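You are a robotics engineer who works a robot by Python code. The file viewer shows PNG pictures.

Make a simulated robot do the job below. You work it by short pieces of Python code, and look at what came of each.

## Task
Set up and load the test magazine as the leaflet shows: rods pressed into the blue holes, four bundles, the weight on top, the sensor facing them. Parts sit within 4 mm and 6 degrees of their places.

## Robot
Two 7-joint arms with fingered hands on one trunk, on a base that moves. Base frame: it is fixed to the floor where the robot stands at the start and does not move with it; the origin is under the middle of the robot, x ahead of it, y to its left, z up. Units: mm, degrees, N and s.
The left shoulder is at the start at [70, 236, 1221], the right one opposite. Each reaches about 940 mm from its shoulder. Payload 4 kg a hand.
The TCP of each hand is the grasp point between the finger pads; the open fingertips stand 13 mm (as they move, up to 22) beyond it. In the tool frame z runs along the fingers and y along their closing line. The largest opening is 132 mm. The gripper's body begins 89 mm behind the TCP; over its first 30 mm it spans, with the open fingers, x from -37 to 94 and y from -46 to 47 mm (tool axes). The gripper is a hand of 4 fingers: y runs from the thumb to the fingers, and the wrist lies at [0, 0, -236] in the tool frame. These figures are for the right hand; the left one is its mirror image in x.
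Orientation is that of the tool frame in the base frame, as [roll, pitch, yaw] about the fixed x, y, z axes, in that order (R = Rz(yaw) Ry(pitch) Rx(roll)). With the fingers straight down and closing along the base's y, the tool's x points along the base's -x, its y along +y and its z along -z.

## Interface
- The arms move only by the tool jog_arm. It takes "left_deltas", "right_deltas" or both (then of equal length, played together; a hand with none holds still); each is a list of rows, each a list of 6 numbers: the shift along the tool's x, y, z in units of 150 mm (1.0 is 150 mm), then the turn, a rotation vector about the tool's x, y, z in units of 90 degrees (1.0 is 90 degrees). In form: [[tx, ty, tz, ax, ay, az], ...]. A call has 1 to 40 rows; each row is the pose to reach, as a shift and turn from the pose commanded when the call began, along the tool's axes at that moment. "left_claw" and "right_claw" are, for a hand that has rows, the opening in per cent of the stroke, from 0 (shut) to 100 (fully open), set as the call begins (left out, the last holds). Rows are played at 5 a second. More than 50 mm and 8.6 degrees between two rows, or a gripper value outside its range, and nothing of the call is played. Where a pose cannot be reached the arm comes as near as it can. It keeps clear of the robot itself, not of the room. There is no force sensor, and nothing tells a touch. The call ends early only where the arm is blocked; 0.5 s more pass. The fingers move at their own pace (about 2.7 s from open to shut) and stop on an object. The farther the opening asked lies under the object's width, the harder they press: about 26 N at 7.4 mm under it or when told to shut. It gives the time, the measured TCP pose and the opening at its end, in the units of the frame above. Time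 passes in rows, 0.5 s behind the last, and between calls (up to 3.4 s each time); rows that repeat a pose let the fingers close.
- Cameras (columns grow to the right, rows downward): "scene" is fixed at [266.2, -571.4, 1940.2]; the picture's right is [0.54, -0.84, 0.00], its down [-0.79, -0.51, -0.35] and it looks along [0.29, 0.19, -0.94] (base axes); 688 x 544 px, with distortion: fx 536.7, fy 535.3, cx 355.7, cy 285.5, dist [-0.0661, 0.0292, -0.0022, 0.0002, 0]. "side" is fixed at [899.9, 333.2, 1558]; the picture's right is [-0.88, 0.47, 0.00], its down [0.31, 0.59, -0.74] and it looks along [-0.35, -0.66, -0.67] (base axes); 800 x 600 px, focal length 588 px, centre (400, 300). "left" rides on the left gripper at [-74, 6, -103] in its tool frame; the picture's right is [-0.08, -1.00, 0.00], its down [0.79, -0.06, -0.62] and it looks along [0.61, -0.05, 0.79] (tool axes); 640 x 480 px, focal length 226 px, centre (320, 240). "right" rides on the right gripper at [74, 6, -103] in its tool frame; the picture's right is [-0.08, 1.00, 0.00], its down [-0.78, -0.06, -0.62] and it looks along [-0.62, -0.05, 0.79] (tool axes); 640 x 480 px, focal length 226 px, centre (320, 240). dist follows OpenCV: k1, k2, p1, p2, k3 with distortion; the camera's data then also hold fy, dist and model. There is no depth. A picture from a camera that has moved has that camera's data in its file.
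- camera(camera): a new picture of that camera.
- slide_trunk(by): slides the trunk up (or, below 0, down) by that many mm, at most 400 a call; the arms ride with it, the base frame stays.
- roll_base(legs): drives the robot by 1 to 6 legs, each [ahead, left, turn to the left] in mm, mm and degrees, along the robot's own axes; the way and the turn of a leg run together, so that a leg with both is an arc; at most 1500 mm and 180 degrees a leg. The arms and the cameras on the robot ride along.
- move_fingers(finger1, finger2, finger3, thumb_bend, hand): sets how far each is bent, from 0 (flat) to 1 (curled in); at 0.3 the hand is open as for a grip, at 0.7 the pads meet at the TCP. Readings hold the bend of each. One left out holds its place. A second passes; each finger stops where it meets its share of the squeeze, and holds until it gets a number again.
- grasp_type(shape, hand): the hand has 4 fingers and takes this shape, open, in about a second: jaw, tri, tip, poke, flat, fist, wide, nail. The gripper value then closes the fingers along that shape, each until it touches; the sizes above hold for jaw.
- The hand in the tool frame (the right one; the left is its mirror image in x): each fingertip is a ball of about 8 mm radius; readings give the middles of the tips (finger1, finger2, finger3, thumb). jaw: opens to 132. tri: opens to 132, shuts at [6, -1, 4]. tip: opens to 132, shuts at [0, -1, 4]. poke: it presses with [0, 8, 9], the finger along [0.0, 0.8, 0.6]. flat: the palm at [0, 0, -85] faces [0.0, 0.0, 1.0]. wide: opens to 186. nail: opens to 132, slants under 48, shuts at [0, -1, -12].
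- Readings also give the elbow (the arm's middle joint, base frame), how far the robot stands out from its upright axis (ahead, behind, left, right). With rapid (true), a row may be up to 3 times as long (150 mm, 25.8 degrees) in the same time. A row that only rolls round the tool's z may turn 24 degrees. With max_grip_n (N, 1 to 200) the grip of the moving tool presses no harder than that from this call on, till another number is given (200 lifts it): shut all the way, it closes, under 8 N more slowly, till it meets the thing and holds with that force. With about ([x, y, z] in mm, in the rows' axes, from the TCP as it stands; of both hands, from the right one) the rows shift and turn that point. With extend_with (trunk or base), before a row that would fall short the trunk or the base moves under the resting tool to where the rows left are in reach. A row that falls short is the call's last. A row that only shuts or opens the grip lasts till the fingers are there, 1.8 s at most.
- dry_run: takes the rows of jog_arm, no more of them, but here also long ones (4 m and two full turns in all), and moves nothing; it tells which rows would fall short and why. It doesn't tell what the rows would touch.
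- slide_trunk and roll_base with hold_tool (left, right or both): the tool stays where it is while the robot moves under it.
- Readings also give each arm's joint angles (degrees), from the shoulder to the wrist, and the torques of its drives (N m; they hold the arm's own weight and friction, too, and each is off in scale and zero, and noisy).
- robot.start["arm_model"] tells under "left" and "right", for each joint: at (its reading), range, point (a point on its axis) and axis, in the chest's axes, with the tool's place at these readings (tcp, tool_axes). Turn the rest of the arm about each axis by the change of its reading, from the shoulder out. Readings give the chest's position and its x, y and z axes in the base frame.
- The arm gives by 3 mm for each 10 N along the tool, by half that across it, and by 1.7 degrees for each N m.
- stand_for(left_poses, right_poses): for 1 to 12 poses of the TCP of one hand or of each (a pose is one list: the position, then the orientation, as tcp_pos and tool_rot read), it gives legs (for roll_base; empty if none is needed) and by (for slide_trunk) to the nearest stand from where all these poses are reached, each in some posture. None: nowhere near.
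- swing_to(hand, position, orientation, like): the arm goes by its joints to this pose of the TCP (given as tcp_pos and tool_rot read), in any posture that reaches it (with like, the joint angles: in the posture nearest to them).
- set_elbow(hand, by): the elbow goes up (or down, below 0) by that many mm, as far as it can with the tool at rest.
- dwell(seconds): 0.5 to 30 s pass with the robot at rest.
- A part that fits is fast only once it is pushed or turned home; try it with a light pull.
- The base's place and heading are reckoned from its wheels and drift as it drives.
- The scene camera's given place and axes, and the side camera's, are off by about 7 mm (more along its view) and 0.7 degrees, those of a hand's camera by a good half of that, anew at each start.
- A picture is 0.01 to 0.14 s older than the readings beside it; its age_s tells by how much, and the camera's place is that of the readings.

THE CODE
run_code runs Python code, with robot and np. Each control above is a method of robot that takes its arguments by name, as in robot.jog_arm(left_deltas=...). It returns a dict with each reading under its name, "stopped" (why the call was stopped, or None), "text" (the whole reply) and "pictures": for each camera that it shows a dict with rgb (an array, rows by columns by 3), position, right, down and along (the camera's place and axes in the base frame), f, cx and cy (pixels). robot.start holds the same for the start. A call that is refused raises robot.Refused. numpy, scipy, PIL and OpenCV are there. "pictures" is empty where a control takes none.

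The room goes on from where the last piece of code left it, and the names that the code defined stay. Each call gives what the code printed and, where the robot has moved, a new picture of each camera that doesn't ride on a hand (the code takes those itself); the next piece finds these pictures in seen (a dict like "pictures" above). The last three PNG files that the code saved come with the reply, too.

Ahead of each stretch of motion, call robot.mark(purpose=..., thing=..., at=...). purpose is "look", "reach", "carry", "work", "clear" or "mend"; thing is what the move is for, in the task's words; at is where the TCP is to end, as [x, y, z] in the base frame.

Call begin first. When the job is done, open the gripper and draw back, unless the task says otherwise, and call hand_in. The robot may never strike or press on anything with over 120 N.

Request:
begin()

```text
The code runs in /workdir/runs/start0.
clock: 0.0
left_tcp_pos: [485.1, -18.6, 1221.9]
left_tool_rot: [179.8, -0.1, -180.0]
left_finger_gap: 131.7
left_shape: jaw
left_bend: [0.3, 0.3, 0.3, 0.3]
left_fingertips: [[-23.0, 74.8, 4.8], [-0.1, 73.6, 4.9], [22.3, 74.4, 4.6], [0.9, -76.3, 4.0]]
left_joint angles: [149.8, -0.6, -121.3, 83.1, -68.8, 62.8, -101.6]
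left_joint torques: [16.38, 6.21, 3.37, -6.54, 0.01, 0.13, 0.02]
left_elbow: [256.5, 205.4, 1513.9]
right_tcp_pos: [242.0, -749.6, 1094.2]
right_tool_rot: [179.9, -0.1, 180.0]
right_finger_gap: 131.9
right_shape: jaw
right_bend: [0.3, 0.3, 0.3, 0.3]
right_fingertips: [[23.6, 73.7, 5.1], [-0.8, 74.4, 4.4], [-22.6, 74.0, 5.1], [-0.3, -74.2, 4.1]]
right_joint angles: [8.7, 133.7, -45.9, 80.9, -63.9, 47.6, -19.4]
right_joint torques: [3.98, 21.28, 4.83, -7.38, 0.04, 0.03, -0.01]
right_elbow: [60.9, -503.1, 1441.9]
trunk travel left (down, up): [-700.0, 240.0]
robot x, y, heading: [0.6, 2.8, -0.0]
stands out: [585.0, 288.0, 301.0, 836.0]
chest position: [1.8, -2.0, 1220.0]
chest axes: [[1.0, 0.0, -0.0022], [0.0, 1.0, 0.0024], [0.0022, -0.0024, 1.0]]
at 0 s; pictures: scene, side
```

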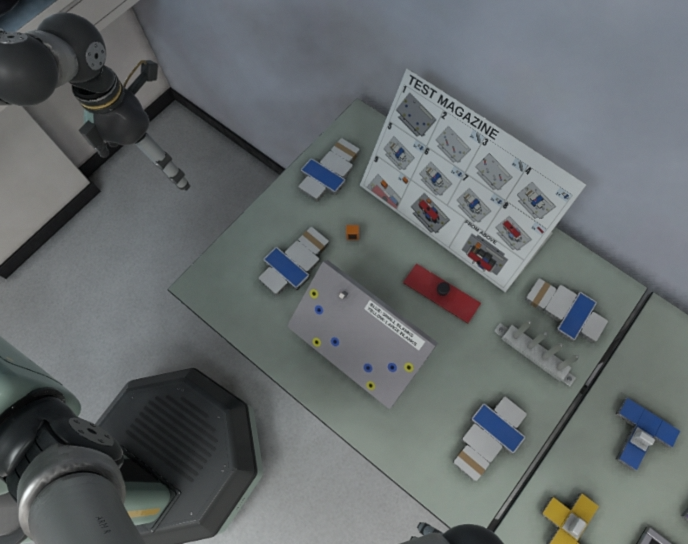

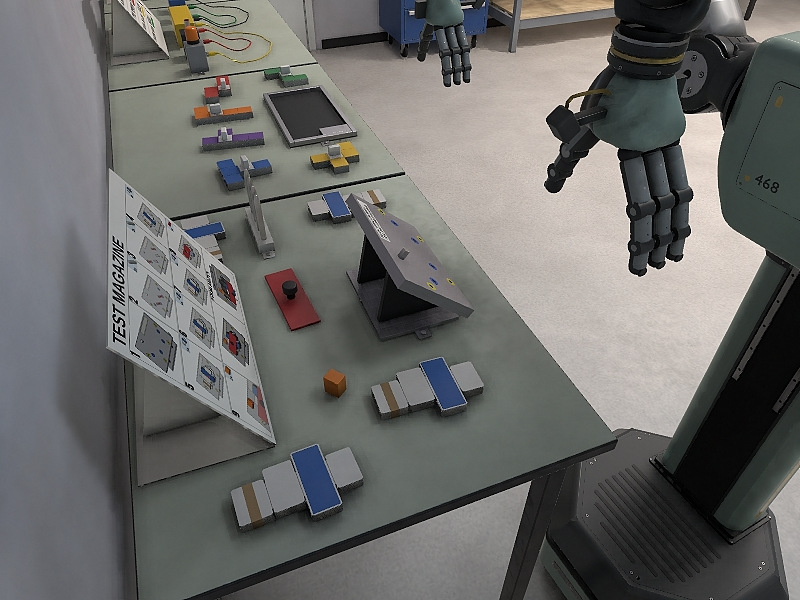

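```python
from PIL import Image
import cv2, json
print(robot.start.keys())
for k,v in robot.start.items():
    if k!='pictures': print(k, v)
P=robot.start['pictures']
for k,v in P.items():
    print(k,{a:(b if a!='rgb' else b.shape) for a,b in v.items()})
def crop(img,x0,y0,x1,y1,s,name):
    im=Image.fromarray(img[y0:y1,x0:x1]).resize((int((x1-x0)*s),int((y1-y0)*s)),Image.LANCZOS); im.save(name)
crop(P['scene']['rgb'],350,60,600,300,5,'a.png')
crop(P['scene']['rgb'],240,200,630,500,3.5,'b.png')
crop(P['side']['rgb'],90,150,500,550,3,'c.png')
```

```text
dict_keys(['stopped', 'text', 'clock', 'left_tcp_pos', 'left_tool_rot', 'left_finger_gap', 'left_shape', 'left_bend', 'left_fingertips', 'left_joint angles', 'left_joint torques', 'left_elbow', 'right_tcp_pos', 'right_tool_rot', 'right_finger_gap', 'right_shape', 'right_bend', 'right_fingertips', 'right_joint angles', 'right_joint torques', 'right_elbow', 'trunk travel left (down, up)', 'robot x, y, heading', 'stands out', 'chest position', 'chest axes', 'pictures', 'arm_model'])
stopped None
text clock: 0.0
left_tcp_pos: [485.1, -18.6, 1221.9]
left_tool_rot: [179.8, -0.1, -180.0]
left_finger_gap: 131.7
left_shape: jaw
left_bend: [0.3, 0.3, 0.3, 0.3]
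left_fingertips: [[-23.0, 74.8, 4.8], [-0.1, 73.6, 4.9], [22.3, 74.4, 4.6], [0.9, -76.3, 4.0]]
left_joint angles: [149.8, -0.6, -121.3, 83.1, -68.8, 62.8, -101.6]
left_joint torques: [16.38, 6.21, 3.37, -6.54, 0.01, 0.13, 0.02]
left_elbow: [256.5, 205.4, 1513.9]
right_tcp_pos: [242.0, -749.6, 1094.2]
right_tool_rot: [179.9, -0.1, 180.0]
right_finger_gap: 131.9
right_shape: jaw
right_bend: [0.3, 0.3, 0.3, 0.3]
right_fingertips: [[23.6, 73.7, 5.1], [-0.8, 74.4, 4.4], [-22.6, 74.0, 5.1], [-0.3, -74.2, 4.1]]
right_joint angles: [8.7, 133.7, -45.9, 80.9, -63.9, 47.6, -19.4]
right_joint torques: [3.98, 21.28, 4.83, -7.38, 0.04, 0.03, -0.01]
right_elbow: [60.9, -503.1, 1441.9]
trunk travel left (down, up): [-700.0, 240.0]
robot x, y, heading: [0.6, 2.8, -0.0]
stands out: [585.0, 288.0, 301.0, 836.0]
chest position: [1.8, -2.0, 1220.0]
chest axes: [[1.0, 0.0, -0.0022], [0.0, 1.0, 0.0024], [0.0022, -0.0024, 1.0]]
clock 0.0
left_tcp_pos [485.1, -18.6, 1221.9]
left_tool_rot [179.8, -0.1, -180.0]
left_finger_gap 131.7
left_shape jaw
left_bend [0.3, 0.3, 0.3, 0.3]
left_fingertips [[-23.0, 74.8, 4.8], [-0.1, 73.6, 4.9], [22.3, 74.4, 4.6], [0.9, -76.3, 4.0]]
left_joint angles [149.8, -0.6, -121.3, 83.1, -68.8, 62.8, -101.6]
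left_joint torques [16.38, 6.21, 3.37, -6.54, 0.01, 0.13, 0.02]
left_elbow [256.5, 205.4, 1513.9]
right_tcp_pos [242.0, -749.6, 1094.2]
right_tool_rot [179.9, -0.1, 180.0]
right_finger_gap 131.9
right_shape jaw
right_bend [0.3, 0.3, 0.3, 0.3]
right_fingertips [[23.6, 73.7, 5.1], [-0.8, 74.4, 4.4], [-22.6, 74.0, 5.1], [-0.3, -74.2, 4.1]]
right_joint angles [8.7, 133.7, -45.9, 80.9, -63.9, 47.6, -19.4]
right_joint torques [3.98, 21.28, 4.83, -7.38, 0.04, 0.03, -0.01]
right_elbow [60.9, -503.1, 1441.9]
trunk travel left (down, up) [-700.0, 240.0]
robot x, y, heading [0.6, 2.8, -0.0]
stands out [585.0, 288.0, 301.0, 836.0]
chest position [1.8, -2.0, 1220.0]
chest axes [[1.0, 0.0, -0.0022], [0.0, 1.0, 0.0024], [0.0022, -0.0024, 1.0]]
arm_model {'left': {'at': [149.75, -0.56, -121.33, 83.11, -68.8, 62.81, -101.58], 'range': [[-66.0, 170.0], [-23.0, 147.0], [-147.0, 147.0], [2.0, 144.0], [-84.0, 84.0], [-115.0, 115.0], [-172.0, 172.0]], 'point': [[67.3, 165.2, 0.0], [67.3, 238.5, -0.1], [119.6, 237.6, 90.0], [255.6, 208.9, 292.0], [410.3, -26.1, 275.0], [478.9, -12.2, 239.3], [479.0, -12.4, 184.3]], 'axis': [[0.0, -1.0, 0.0024], [-0.865, 0.0012, 0.5018], [-0.5018, 0.0077, -0.865], [0.7414, 0.519, -0.4255], [-0.4447, -0.0949, -0.8906], [-0.2005, 0.9797, -0.0043], [-0.0033, 0.0037, 1.0]], 'slides': [False, False, False, False, False, False, False], 'tcp': [479.6, -13.1, 2.9], 'tool_axes': [[-1.0, 0.0002, -0.0033], [0.0002, 1.0, -0.0037], [0.0033, -0.0037, -1.0]]}, 'right': {'at': [8.72, 133.73, -45.93, 80.89, -63.94, 47.61, -19.39], 'range': [[-66.0, 170.0], [-23.0, 147.0], [-147.0, 147.0], [2.0, 144.0], [-84.0, 84.0], [-115.0, 115.0], [-172.0, 172.0]], 'point': [[67.3, -159.3, 0.8], [67.3, -232.6, 1.0], [56.2, -307.7, 72.3], [54.4, -498.6, 226.1], [254.8, -688.1, 167.8], [235.8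, -743.0, 115.0], [236.0, -743.2, 60.0]], 'axis': [[0.0, -1.0, 0.0024], [-0.9881, -0.0004, -0.1538], [-0.1063, -0.721, 0.6847], [0.6326, 0.4823, 0.606], [-0.2264, -0.6331, 0.7402], [0.9432, -0.3321, 0.0045], [0.0035, -0.0038, -1.0]], 'slides': [False, False, False, False, False, False, False], 'tcp': [236.6, -743.9, -121.4], 'tool_axes': [[-1.0, 0.0001, -0.0035], [0.0001, 1.0, -0.0038], [0.0035, -0.0038, -1.0]]}}
scene {'position': array([ 266.2, -571.4, 1940.2]), 'right': array([ 0.5444, -0.8388,  0.    ]), 'down': array([-0.7854, -0.5097, -0.3513]), 'along': array([ 0.2947,  0.1912, -0.9363]), 'f': 536.7, 'cx': 355.7, 'cy': 285.5, 'fy': 535.3, 'dist': array([-0.0661,  0.0292, -0.0022,  0.0002,  0.    ]), 'model': 'radial', 'age_s': 0.082, 'rgb': (544, 688, 3)}
right {'position': array([ 167.3, -744.1, 1197.8]), 'right': array([0.0774, 0.997 , 0.0019]), 'down': array([ 0.7854, -0.0622,  0.6159]), 'along': array([ 0.6143, -0.0463, -0.7878]), 'f': 225.7, 'cx': 320.0, 'cy': 240.0, 'age_s': 0.055, 'rgb': (480, 640, 3)}
left {'position': array([ 559.2,  -13.1, 1324.5]), 'right': array([ 7.620e-02, -9.971e-01, -3.000e-04]), 'down': array([-0.7841, -0.0601,  0.6178]), 'along': array([-0.616 , -0.0468, -0.7864]), 'f': 225.7, 'cx': 320.0, 'cy': 240.0, 'age_s': 0.042, 'rgb': (480, 640, 3)}
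side {'position': array([ 899.9,  333.2, 1558. ]), 'right': array([-0.8848,  0.466 ,  0.    ]), 'down': array([ 0.3112,  0.591 , -0.7443]), 'along': array([-0.3468, -0.6585, -0.6679]), 'f': 588.1, 'cx': 400.0, 'cy': 300.0, 'age_s': 0.053, 'rgb': (600, 800, 3)}
at 0 s; pictures: a.png, b.png, c.png
```

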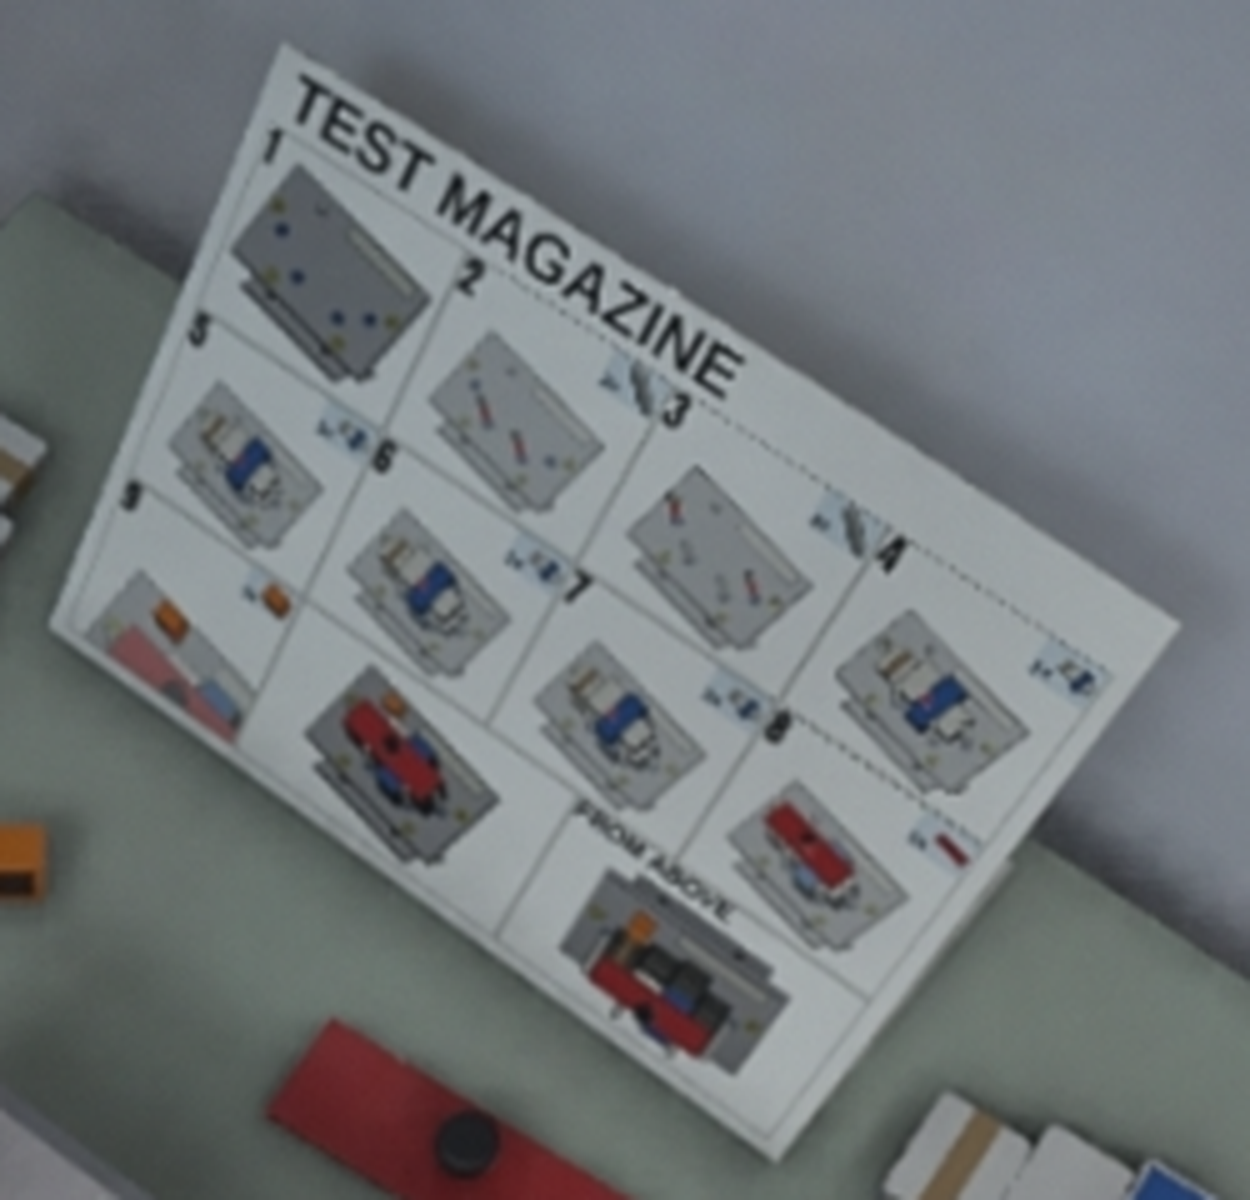

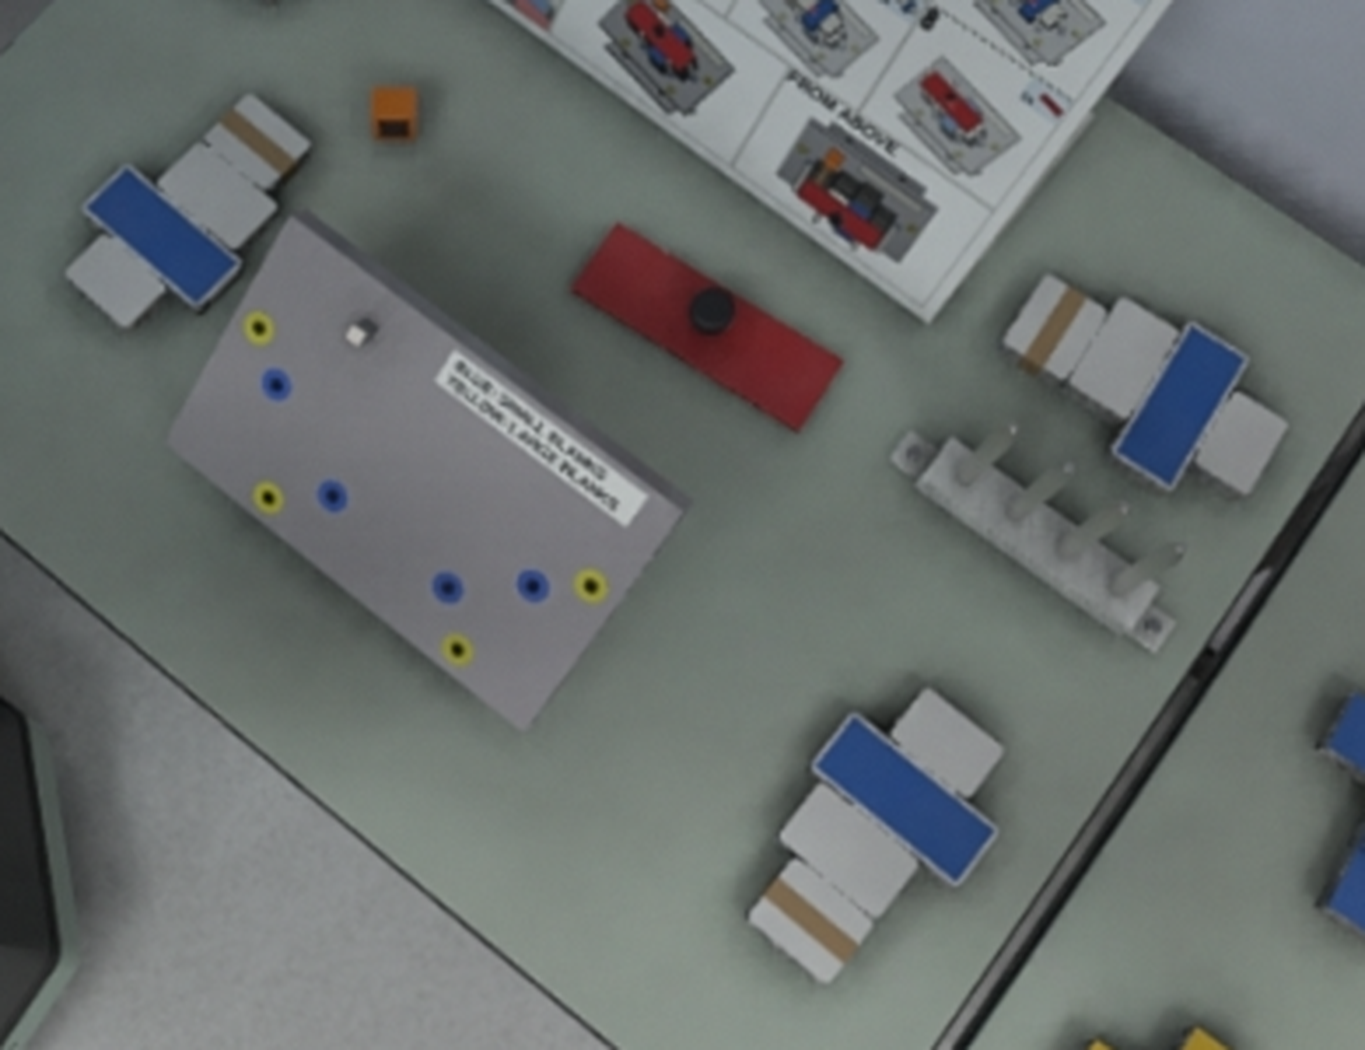

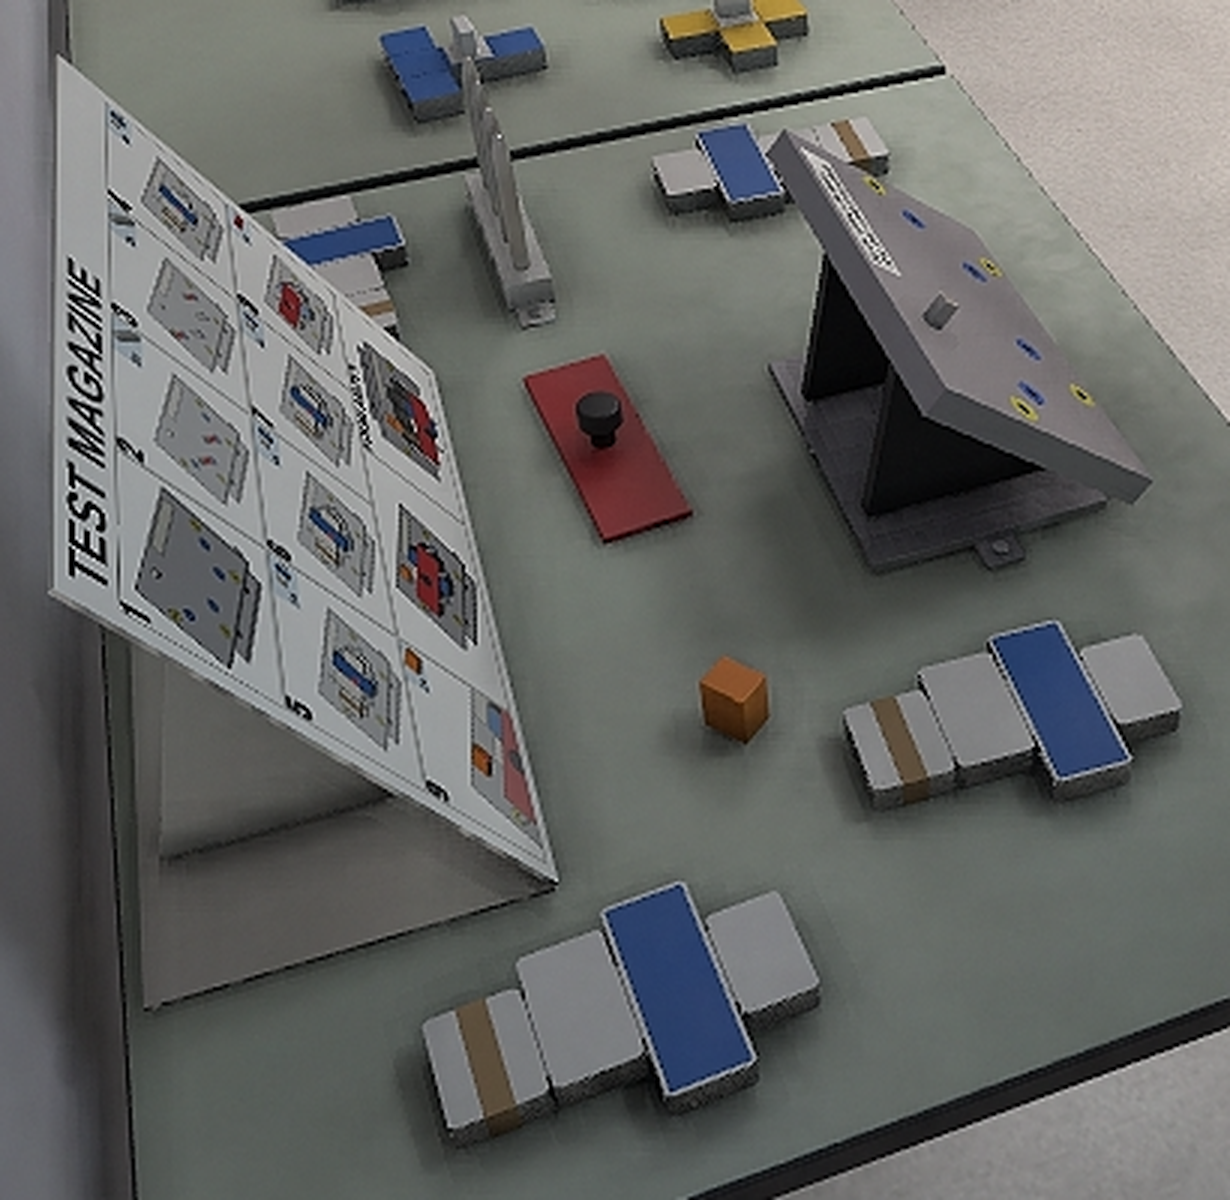

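```python
import time
def avg(cam,n=8):
    ims=[];p=None
    for i in range(n):
        r=robot.camera(camera=cam); p=r['pictures'][cam]; ims.append(p['rgb'].astype(np.float32))
    p=dict(p); p['rgb']=np.clip(np.mean(ims,0)+0.5,0,255).astype(np.uint8); p['f32']=np.mean(ims,0)
    return p
t=time.time()
S0=avg('scene',10); D0=avg('side',10)
print(time.time()-t)
L0=avg('left',3); R0=avg('right',3)
print(robot.camera(camera='left')['text'])
Image.fromarray(np.hstack([L0['rgb'],R0['rgb']])).save('a.png')
crop(S0['rgb'],350,60,600,300,5,'b.png')
```

```text
19.155749797821045
taken
at 0 s; pictures: a.png, b.png
```

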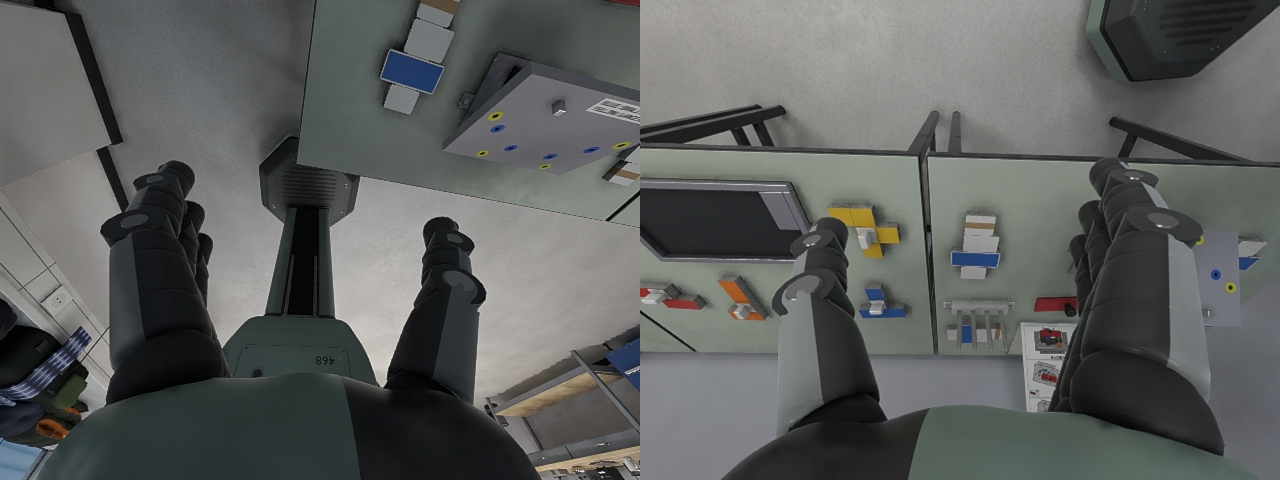

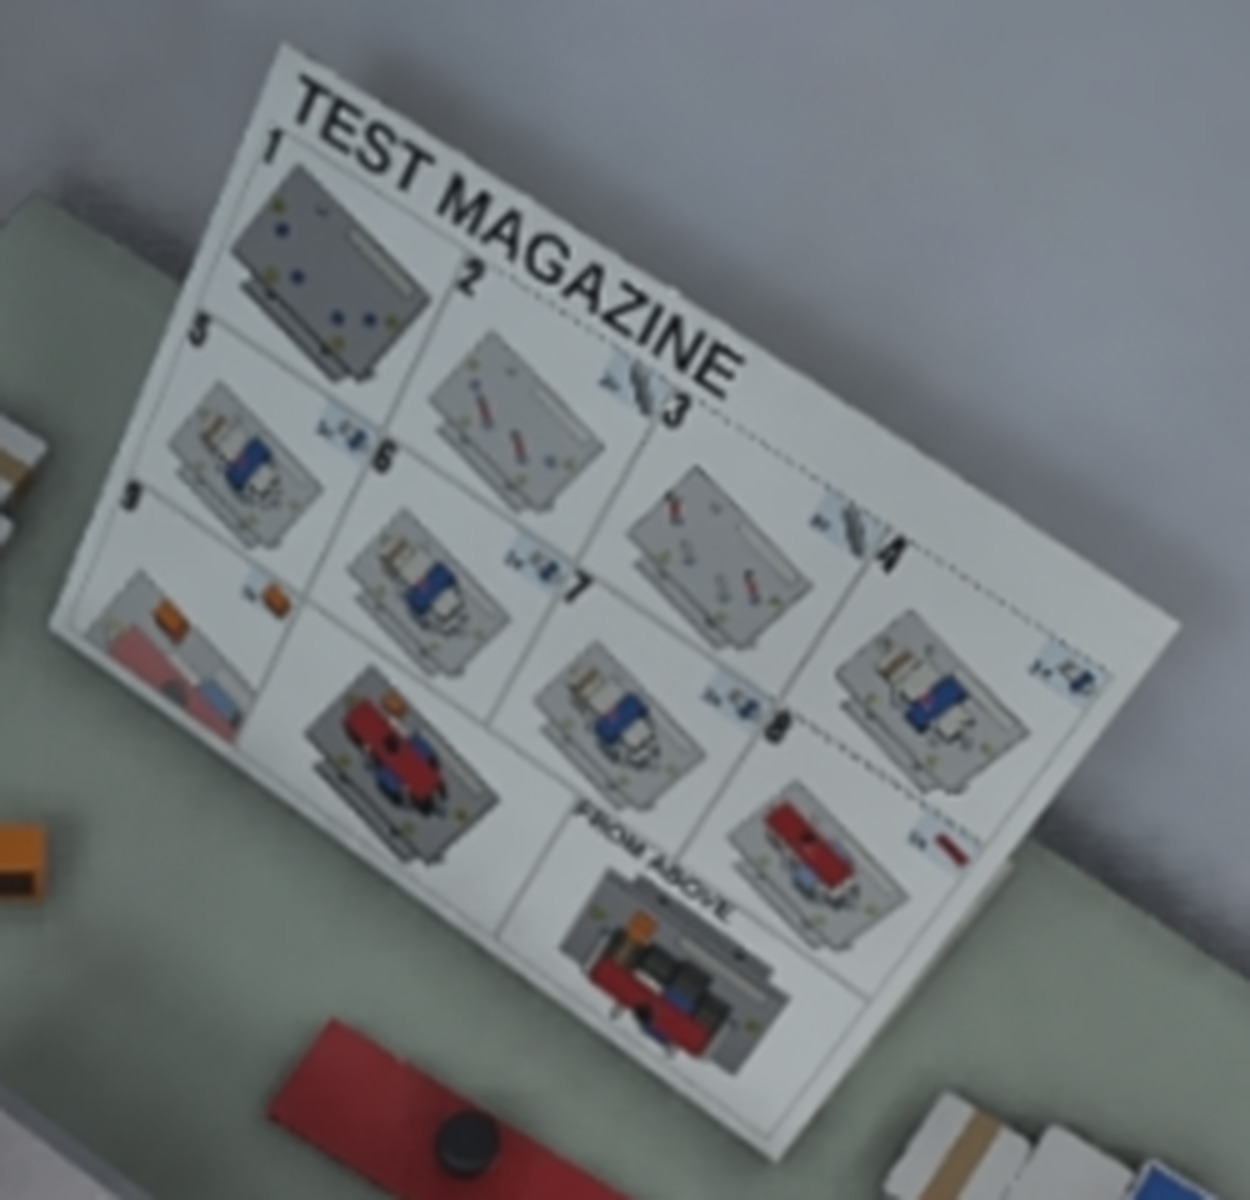

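```python
from scipy.spatial.transform import Rotation as Rot
from scipy.optimize import least_squares
from PIL import ImageDraw
np.set_printoptions(precision=2,suppress=True,linewidth=160)
def camR(p): 
    M=np.array([p['right'],p['down'],p['along']],float)
    u,s,vt=np.linalg.svd(M); return u@vt
def Kd(p):
    K=np.array([[p['f'],0,p['cx']],[0,p.get('fy',p['f']),p['cy']],[0,0,1.]])
    d=np.array(p.get('dist',np.zeros(5)),float); return K,d
def proj(p,X):
    X=np.atleast_2d(np.array(X,float)); K,d=Kd(p); R=camR(p)
    Xc=(X-p['position'])@R.T
    uv,_=cv2.projectPoints(Xc.reshape(-1,1,3),np.zeros(3),np.zeros(3),K,d)
    return uv.reshape(-1,2)
def ray(p,uv):
    K,d=Kd(p)
    n=cv2.undistortPoints(np.array(uv,float).reshape(-1,1,2),K,d).reshape(-1,2)
    v=np.c_[n,np.ones(len(n))]@camR(p); v/=np.linalg.norm(v,axis=1)[:,None]
    return v
def onplane(p,uv,p0,n=(0,0,1)):
    v=ray(p,uv); n=np.array(n,float)
    if np.isscalar(p0): p0=np.array([0,0,p0],float)
    t=((p0-p['position'])@n)/(v@n); return p['position']+v*t[:,None]
def tri(obs):
    A=np.zeros((3,3));b=np.zeros(3)
    for p,uv in obs:
        v=ray(p,uv)[0]; M=np.eye(3)-np.outer(v,v); A+=M;b+=M@p['position']
    X=np.linalg.solve(A,b)
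    return X,[np.round(proj(p,X)[0]-uv,1) for p,uv in obs]
def zoom(p,x0,y0,x1,y1,s,name,step=10,pts=None,gain=1.0,gamma=1.0,lines=None):
    img=p['rgb'] if isinstance(p,dict) else p
    img=(np.clip(img.astype(float)*gain/255,0,1)**gamma*255).astype(np.uint8)
    im=Image.fromarray(img[y0:y1,x0:x1]).resize((int((x1-x0)*s),int((y1-y0)*s)),Image.BICUBIC)
    d=ImageDraw.Draw(im)
    f=lambda u,v:((u-x0+0.5)*s,(v-y0+0.5)*s)
    if step:
        for u in range((x0//step+1)*step,x1,step):
            a=f(u,0)[0]; d.line([a,0,a,8],fill=(255,255,0)); d.text((a-8,9),str(u),fill=(255,255,0))
        for v in range((y0//step+1)*step,y1,step):
            a=f(0,v)[1]; d.line([0,a,8,a],fill=(255,255,0)); d.text((10,a-5),str(v),fill=(255,255,0))
        for u in range((x0//step+1)*step,x1,step):
            for v in range((y0//step+1)*step,y1,step):
                a,b=f(u,v); d.point([(a,b),(a+1,b),(a,b+1),(a+1,b+1)],fill=(0,255,255))
    if pts is not None:
        for u,v in pts:
            a,b=f(u,v); d.line([a-5,b,a+5,b],fill=(255,0,255)); d.line([a,b-5,a,b+5],fill=(255,0,255))
    if lines is not None:
        for ln in lines:
            d.line([f(u,v) for u,v in ln],fill=(255,0,255),width=1)
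    if name: im.save(name)
    return im
zoom(S0,280,250,450,420,7,'a.png')
zoom(D0,330,180,490,350,7,'b.png')
zoom(L0,430,40,640,190,6,'c.png')
```

```text
at 0 s; pictures: a.png, b.png, c.png
```

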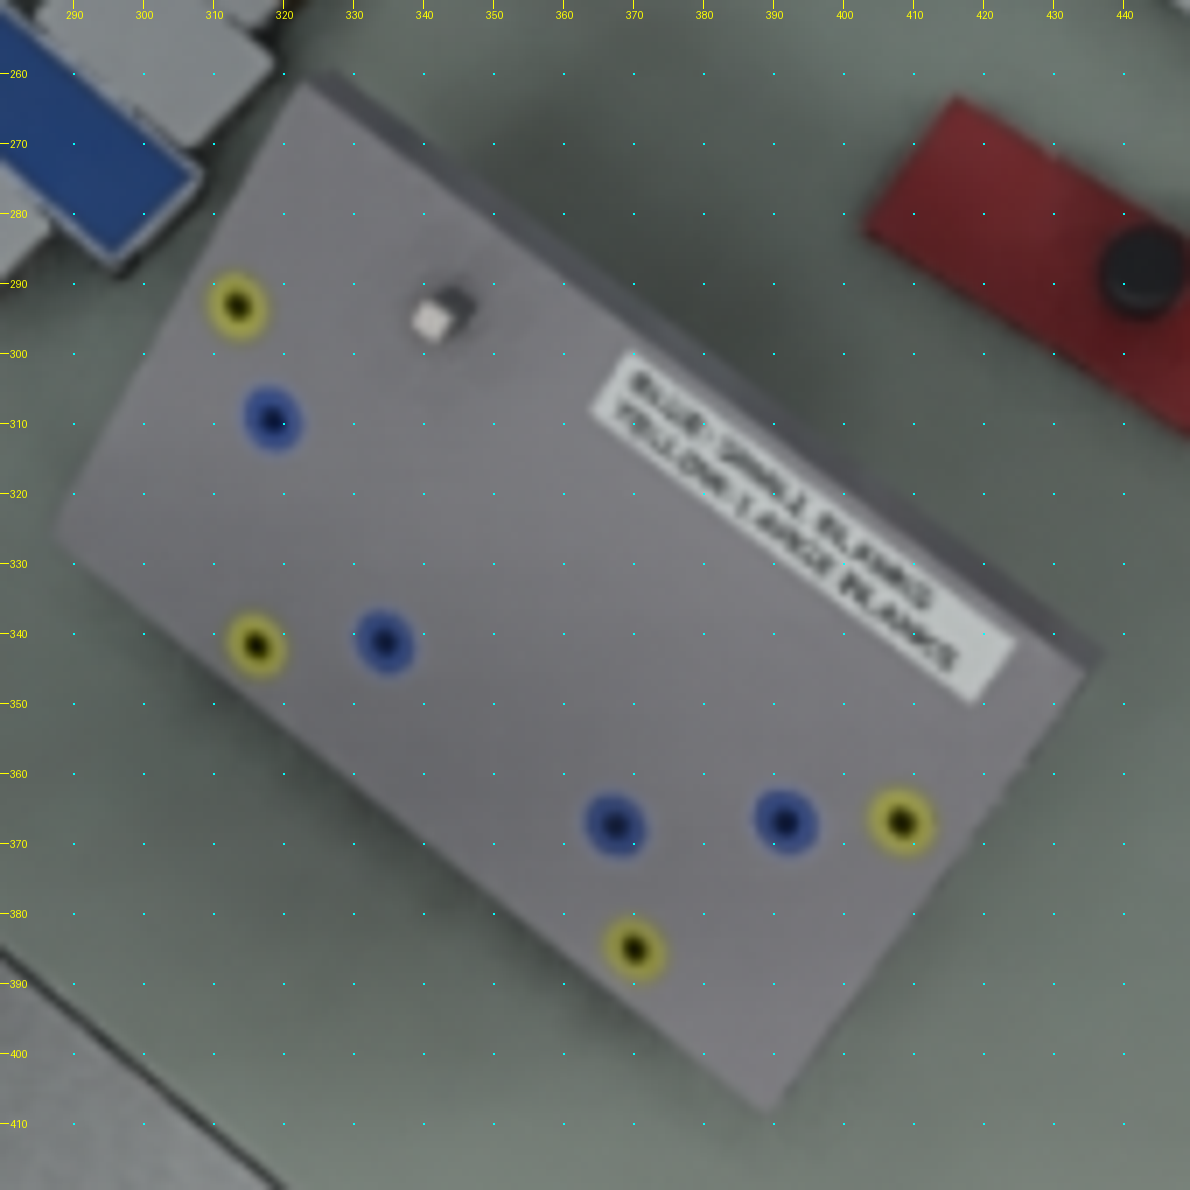

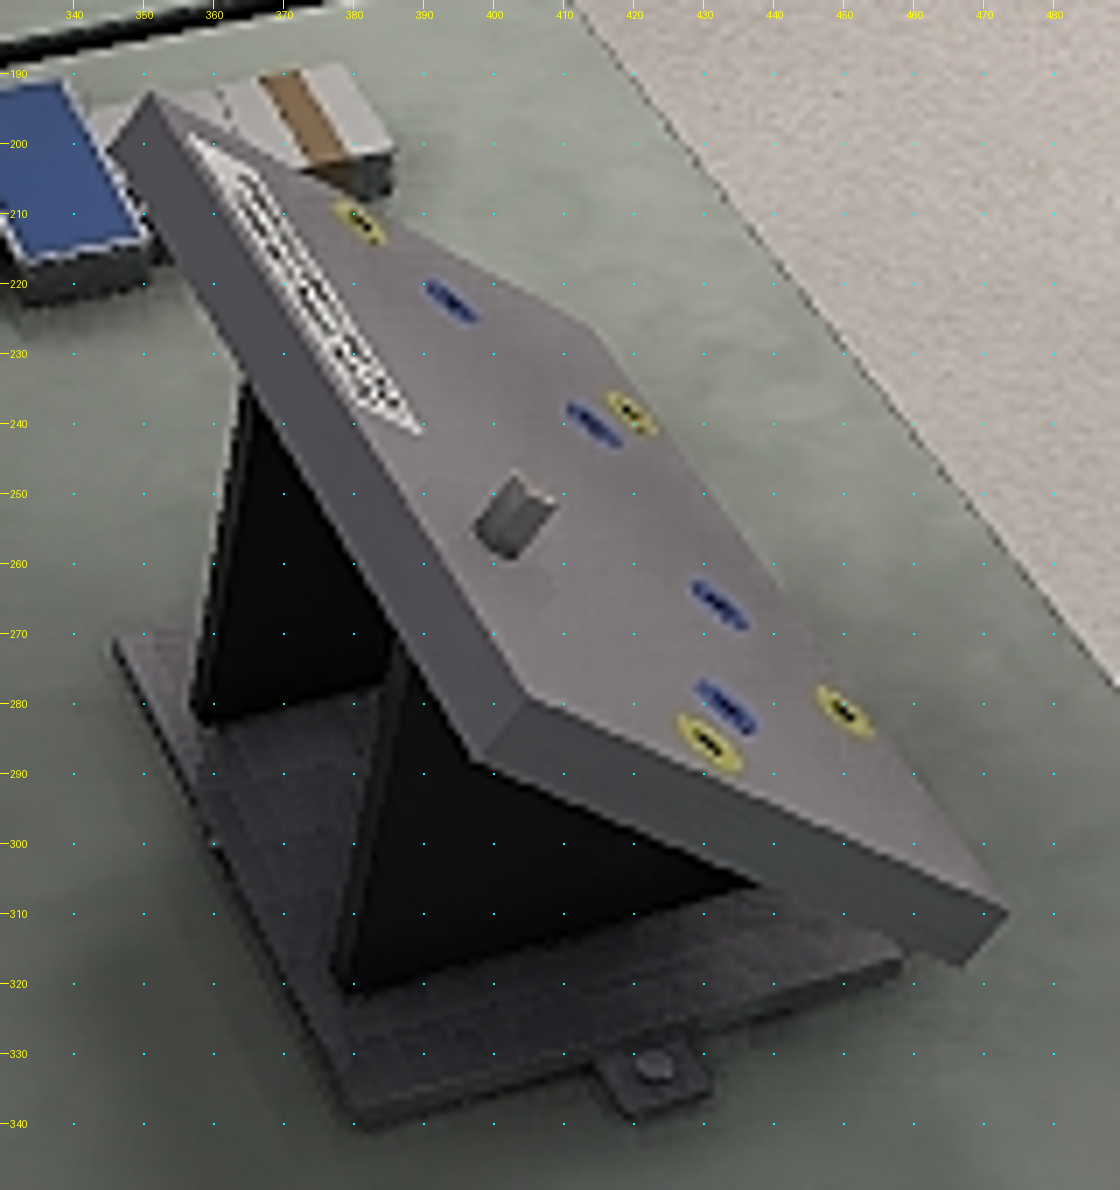

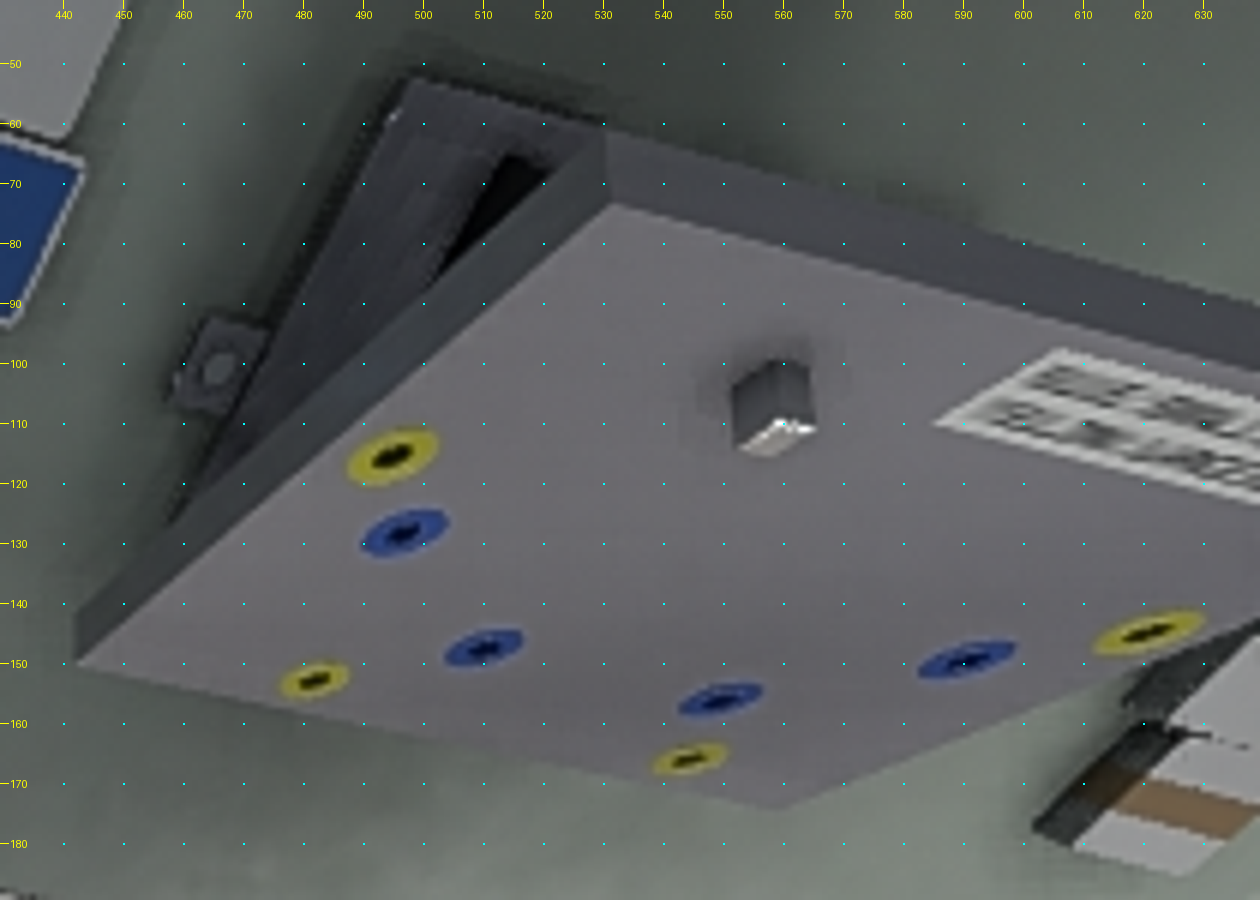

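```python
def ringcenter(p,uv,col,r=9):
    img=p.get('f32',p['rgb']).astype(float)
    u,v=int(round(uv[0])),int(round(uv[1]))
    x0,y0=max(u-r,0),max(v-r,0)
    sub=img[y0:v+r+1,x0:u+r+1]
    if col=='b': s=(sub[...,2]-sub[...,0])/(sub.sum(2)+30)
    else: s=((sub[...,0]+sub[...,1])/2-sub[...,2])/(sub.sum(2)+30)
    from scipy import ndimage as ni
    bg=np.median(np.r_[s[0],s[-1],s[:,0],s[:,-1]])
    s=s-bg; hi=np.percentile(s[s>s.max()*0.4],50)
    m=s>hi*0.5
    m=ni.binary_fill_holes(ni.binary_closing(np.pad(m,3),iterations=1))[3:-3,3:-3]
    lab,n=ni.label(m); k=lab[v-y0,u-x0]
    if k==0: k=np.argmax(np.bincount(lab.ravel())[1:])+1
    m=lab==k
    w=np.clip(s/hi,0,1)*ni.binary_dilation(m,iterations=1); w[ni.binary_erosion(m)]=1
    yy,xx=np.mgrid[:s.shape[0],:s.shape[1]]
    return np.array([(w*xx).sum()/w.sum()+x0,(w*yy).sum()/w.sum()+y0])
H={'Y1':('y',(313.5,293.3),(430.7,285.6),(494.8,115.4)),
'B1':('b',(318.5,309.5),(433.2,280.6),(496.7,128.2)),
'Y2':('y',(316,341.8),(450,281.2),(481.8,152.7)),
'B2':('b',(334.5,341.3),(432.2,266),(510,147.5)),
'B3':('b',(367.4,367.4),(414.2,240.2),(549.3,156)),
'Y3':('y',(370.1,385.1),(419.6,238.5),(544.2,165.8)),
'B4':('b',(391.7,367),(393.9,222.5),(590.6,149.5)),
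'Y4':('y',(408.2,367),(381,211.2),(620.7,144.8))}
HO={}
for k,(c,a,b,l) in H.items():
    o=[(S0,ringcenter(S0,a,c)),(D0,ringcenter(D0,b,c,7)),(L0,ringcenter(L0,l,c,11))]
    HO[k]=o
    print(k,[x[1] for x in o],tri(o),tri(o[:2])[0])
zoom(S0,485,265,615,395,9,'a.png')
zoom(D0,200,150,330,280,9,'b.png')
zoom(R0,280,195,400,360,7,'c.png')
```

```text
Y1 [array([313.49, 293.32]), array([430.85, 285.79]), array([494.93, 115.47])] (array([ 517.12, -296.9 ,  925.92]), [array([-4.5,  1.8]), array([-3.5,  1.4]), array([ 4.2, -1. ])]) [ 518.02 -298.95  929.06]
B1 [array([318.44, 309.39]), array([432.34, 279.7 ]), array([497.02, 128.28])] (array([ 497.99, -321.49,  912.4 ]), [array([-4.2,  1.7]), array([-2.7,  1.8]), array([ 4.7, -1.1])]) [ 499.19 -323.82  916.2 ]
Y2 [array([316.15, 341.8 ]), array([450.17, 281.41]), array([481.92, 152.81])] (array([ 446.51, -346.25,  870.71]), [array([-4.7,  1.8]), array([-3.4,  1.4]), array([ 3.4, -0.6])]) [ 447.67 -348.3   874.03]
B2 [array([334.52, 341.35]), array([432.99, 266.5 ]), array([510.3 , 147.55])] (array([ 464.04, -380.63,  888.19]), [array([-4.8,  2. ]), array([-3.8,  1. ]), array([ 3.3, -0.7])]) [ 465.1  -382.16  891.25]
B3 [array([367.46, 367.49]), array([414.22, 240.18]), array([549.73, 156.15])] (array([ 455.05, -465.8 ,  888.5 ]), [array([-4.6,  2.2]), array([-3.1,  1.2]), array([ 4.1, -0.7])]) [ 456.42 -467.11  892.41]
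Y3 [array([370.21, 385.16]), array([420.4 , 239.03]), array([544.44, 165.91])] (array([ 430.64, -487.28,  869.76]), [array([-5. ,  2.3]), array([-3.8,  0.9]), array([ 3.3, -0.5])]) [ 431.84 -488.4   873.29]
B4 [array([391.82, 366.87]), array([393.91, 222.63]), array([590.71, 149.51])] (array([ 477.27, -507.34,  911.08]), [array([-4.6,  2.5]), array([-3.1,  1.1]), array([ 4.8, -0.9])]) [ 478.66 -508.31  915.16]
Y4 [array([408.41, 366.94]), array([381.08, 211.53]), array([620.94, 144.85])] (array([ 491.18, -535.04,  925.15]), [array([-4.6,  2.7]), array([-3.3,  0.8]), array([ 4.9, -1. ])]) [ 492.49 -535.71  928.91]
at 0 s; pictures: a.png, b.png, c.png
```

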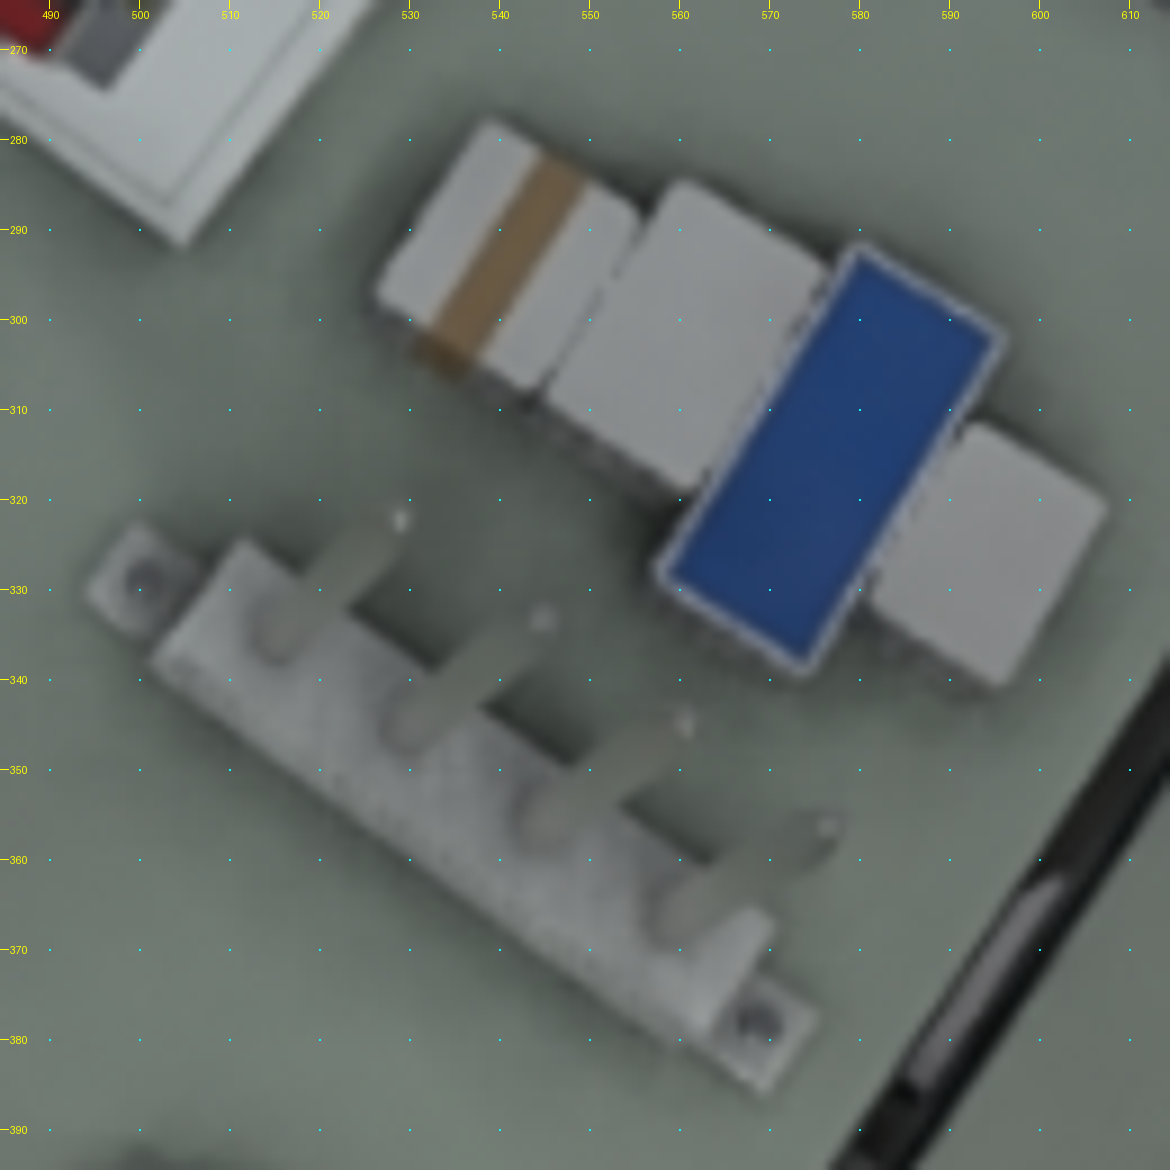

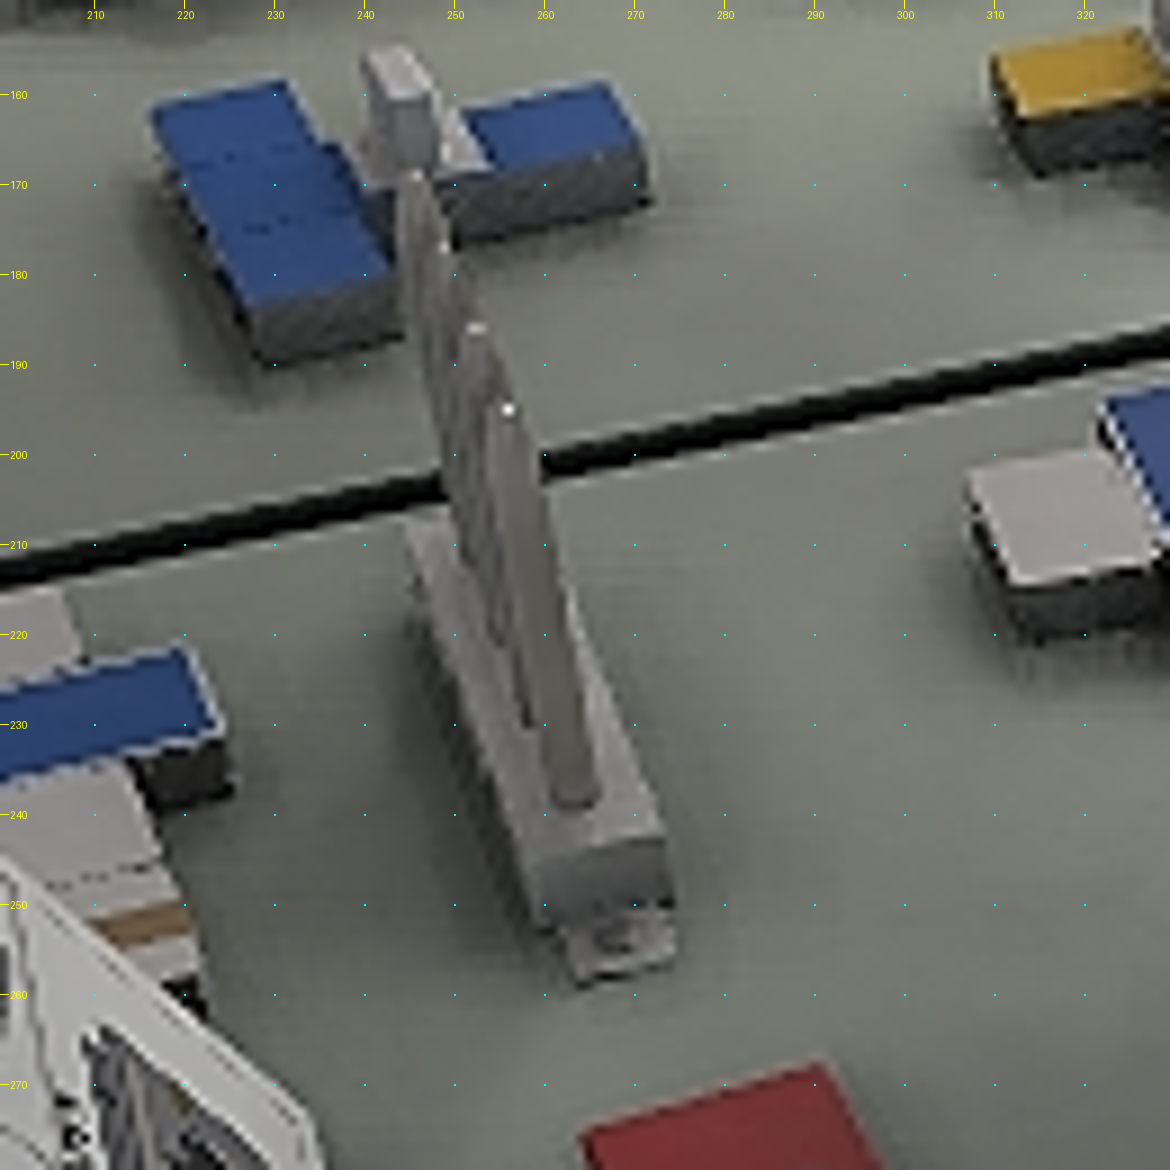

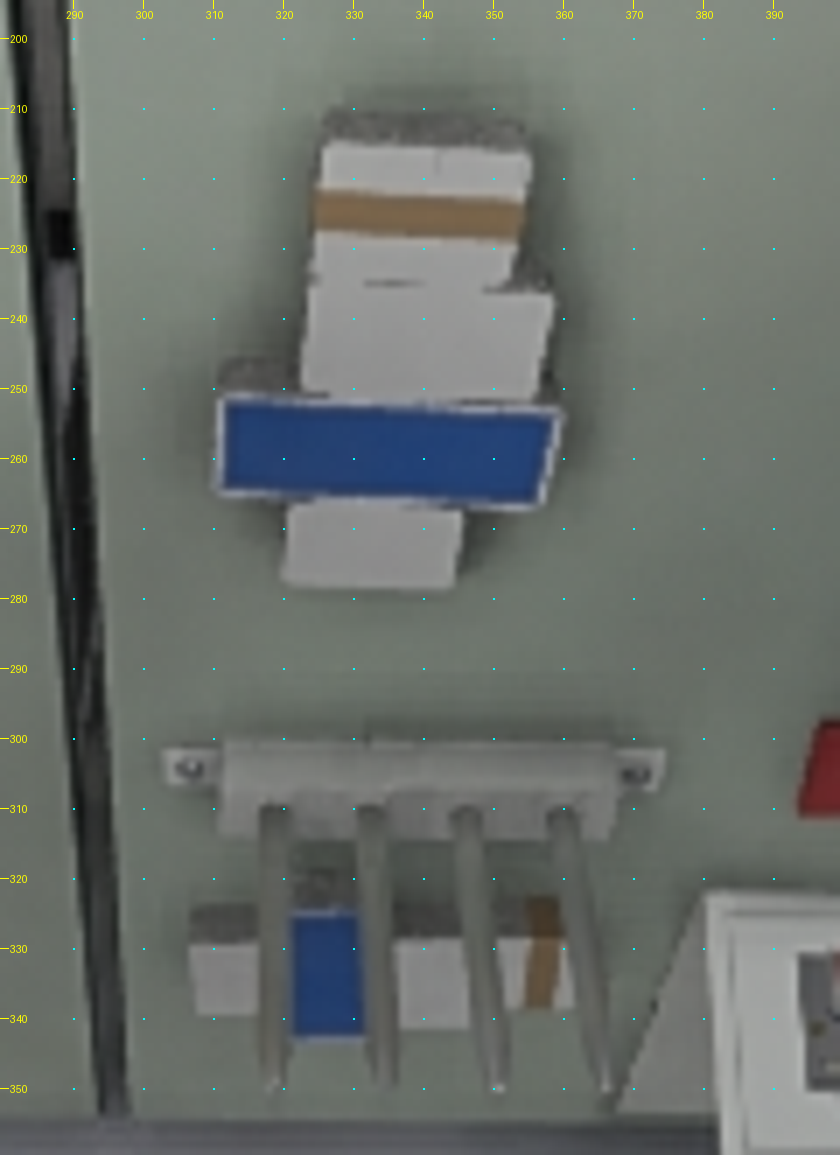

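```python
zoom(S0,250,130,380,300,7,'a.png')
zoom(D0,220,345,500,540,5,'b.png')
zoom(L0,360,0,490,125,8,'c.png')
```

```text
at 0 s; pictures: a.png, b.png, c.png
```

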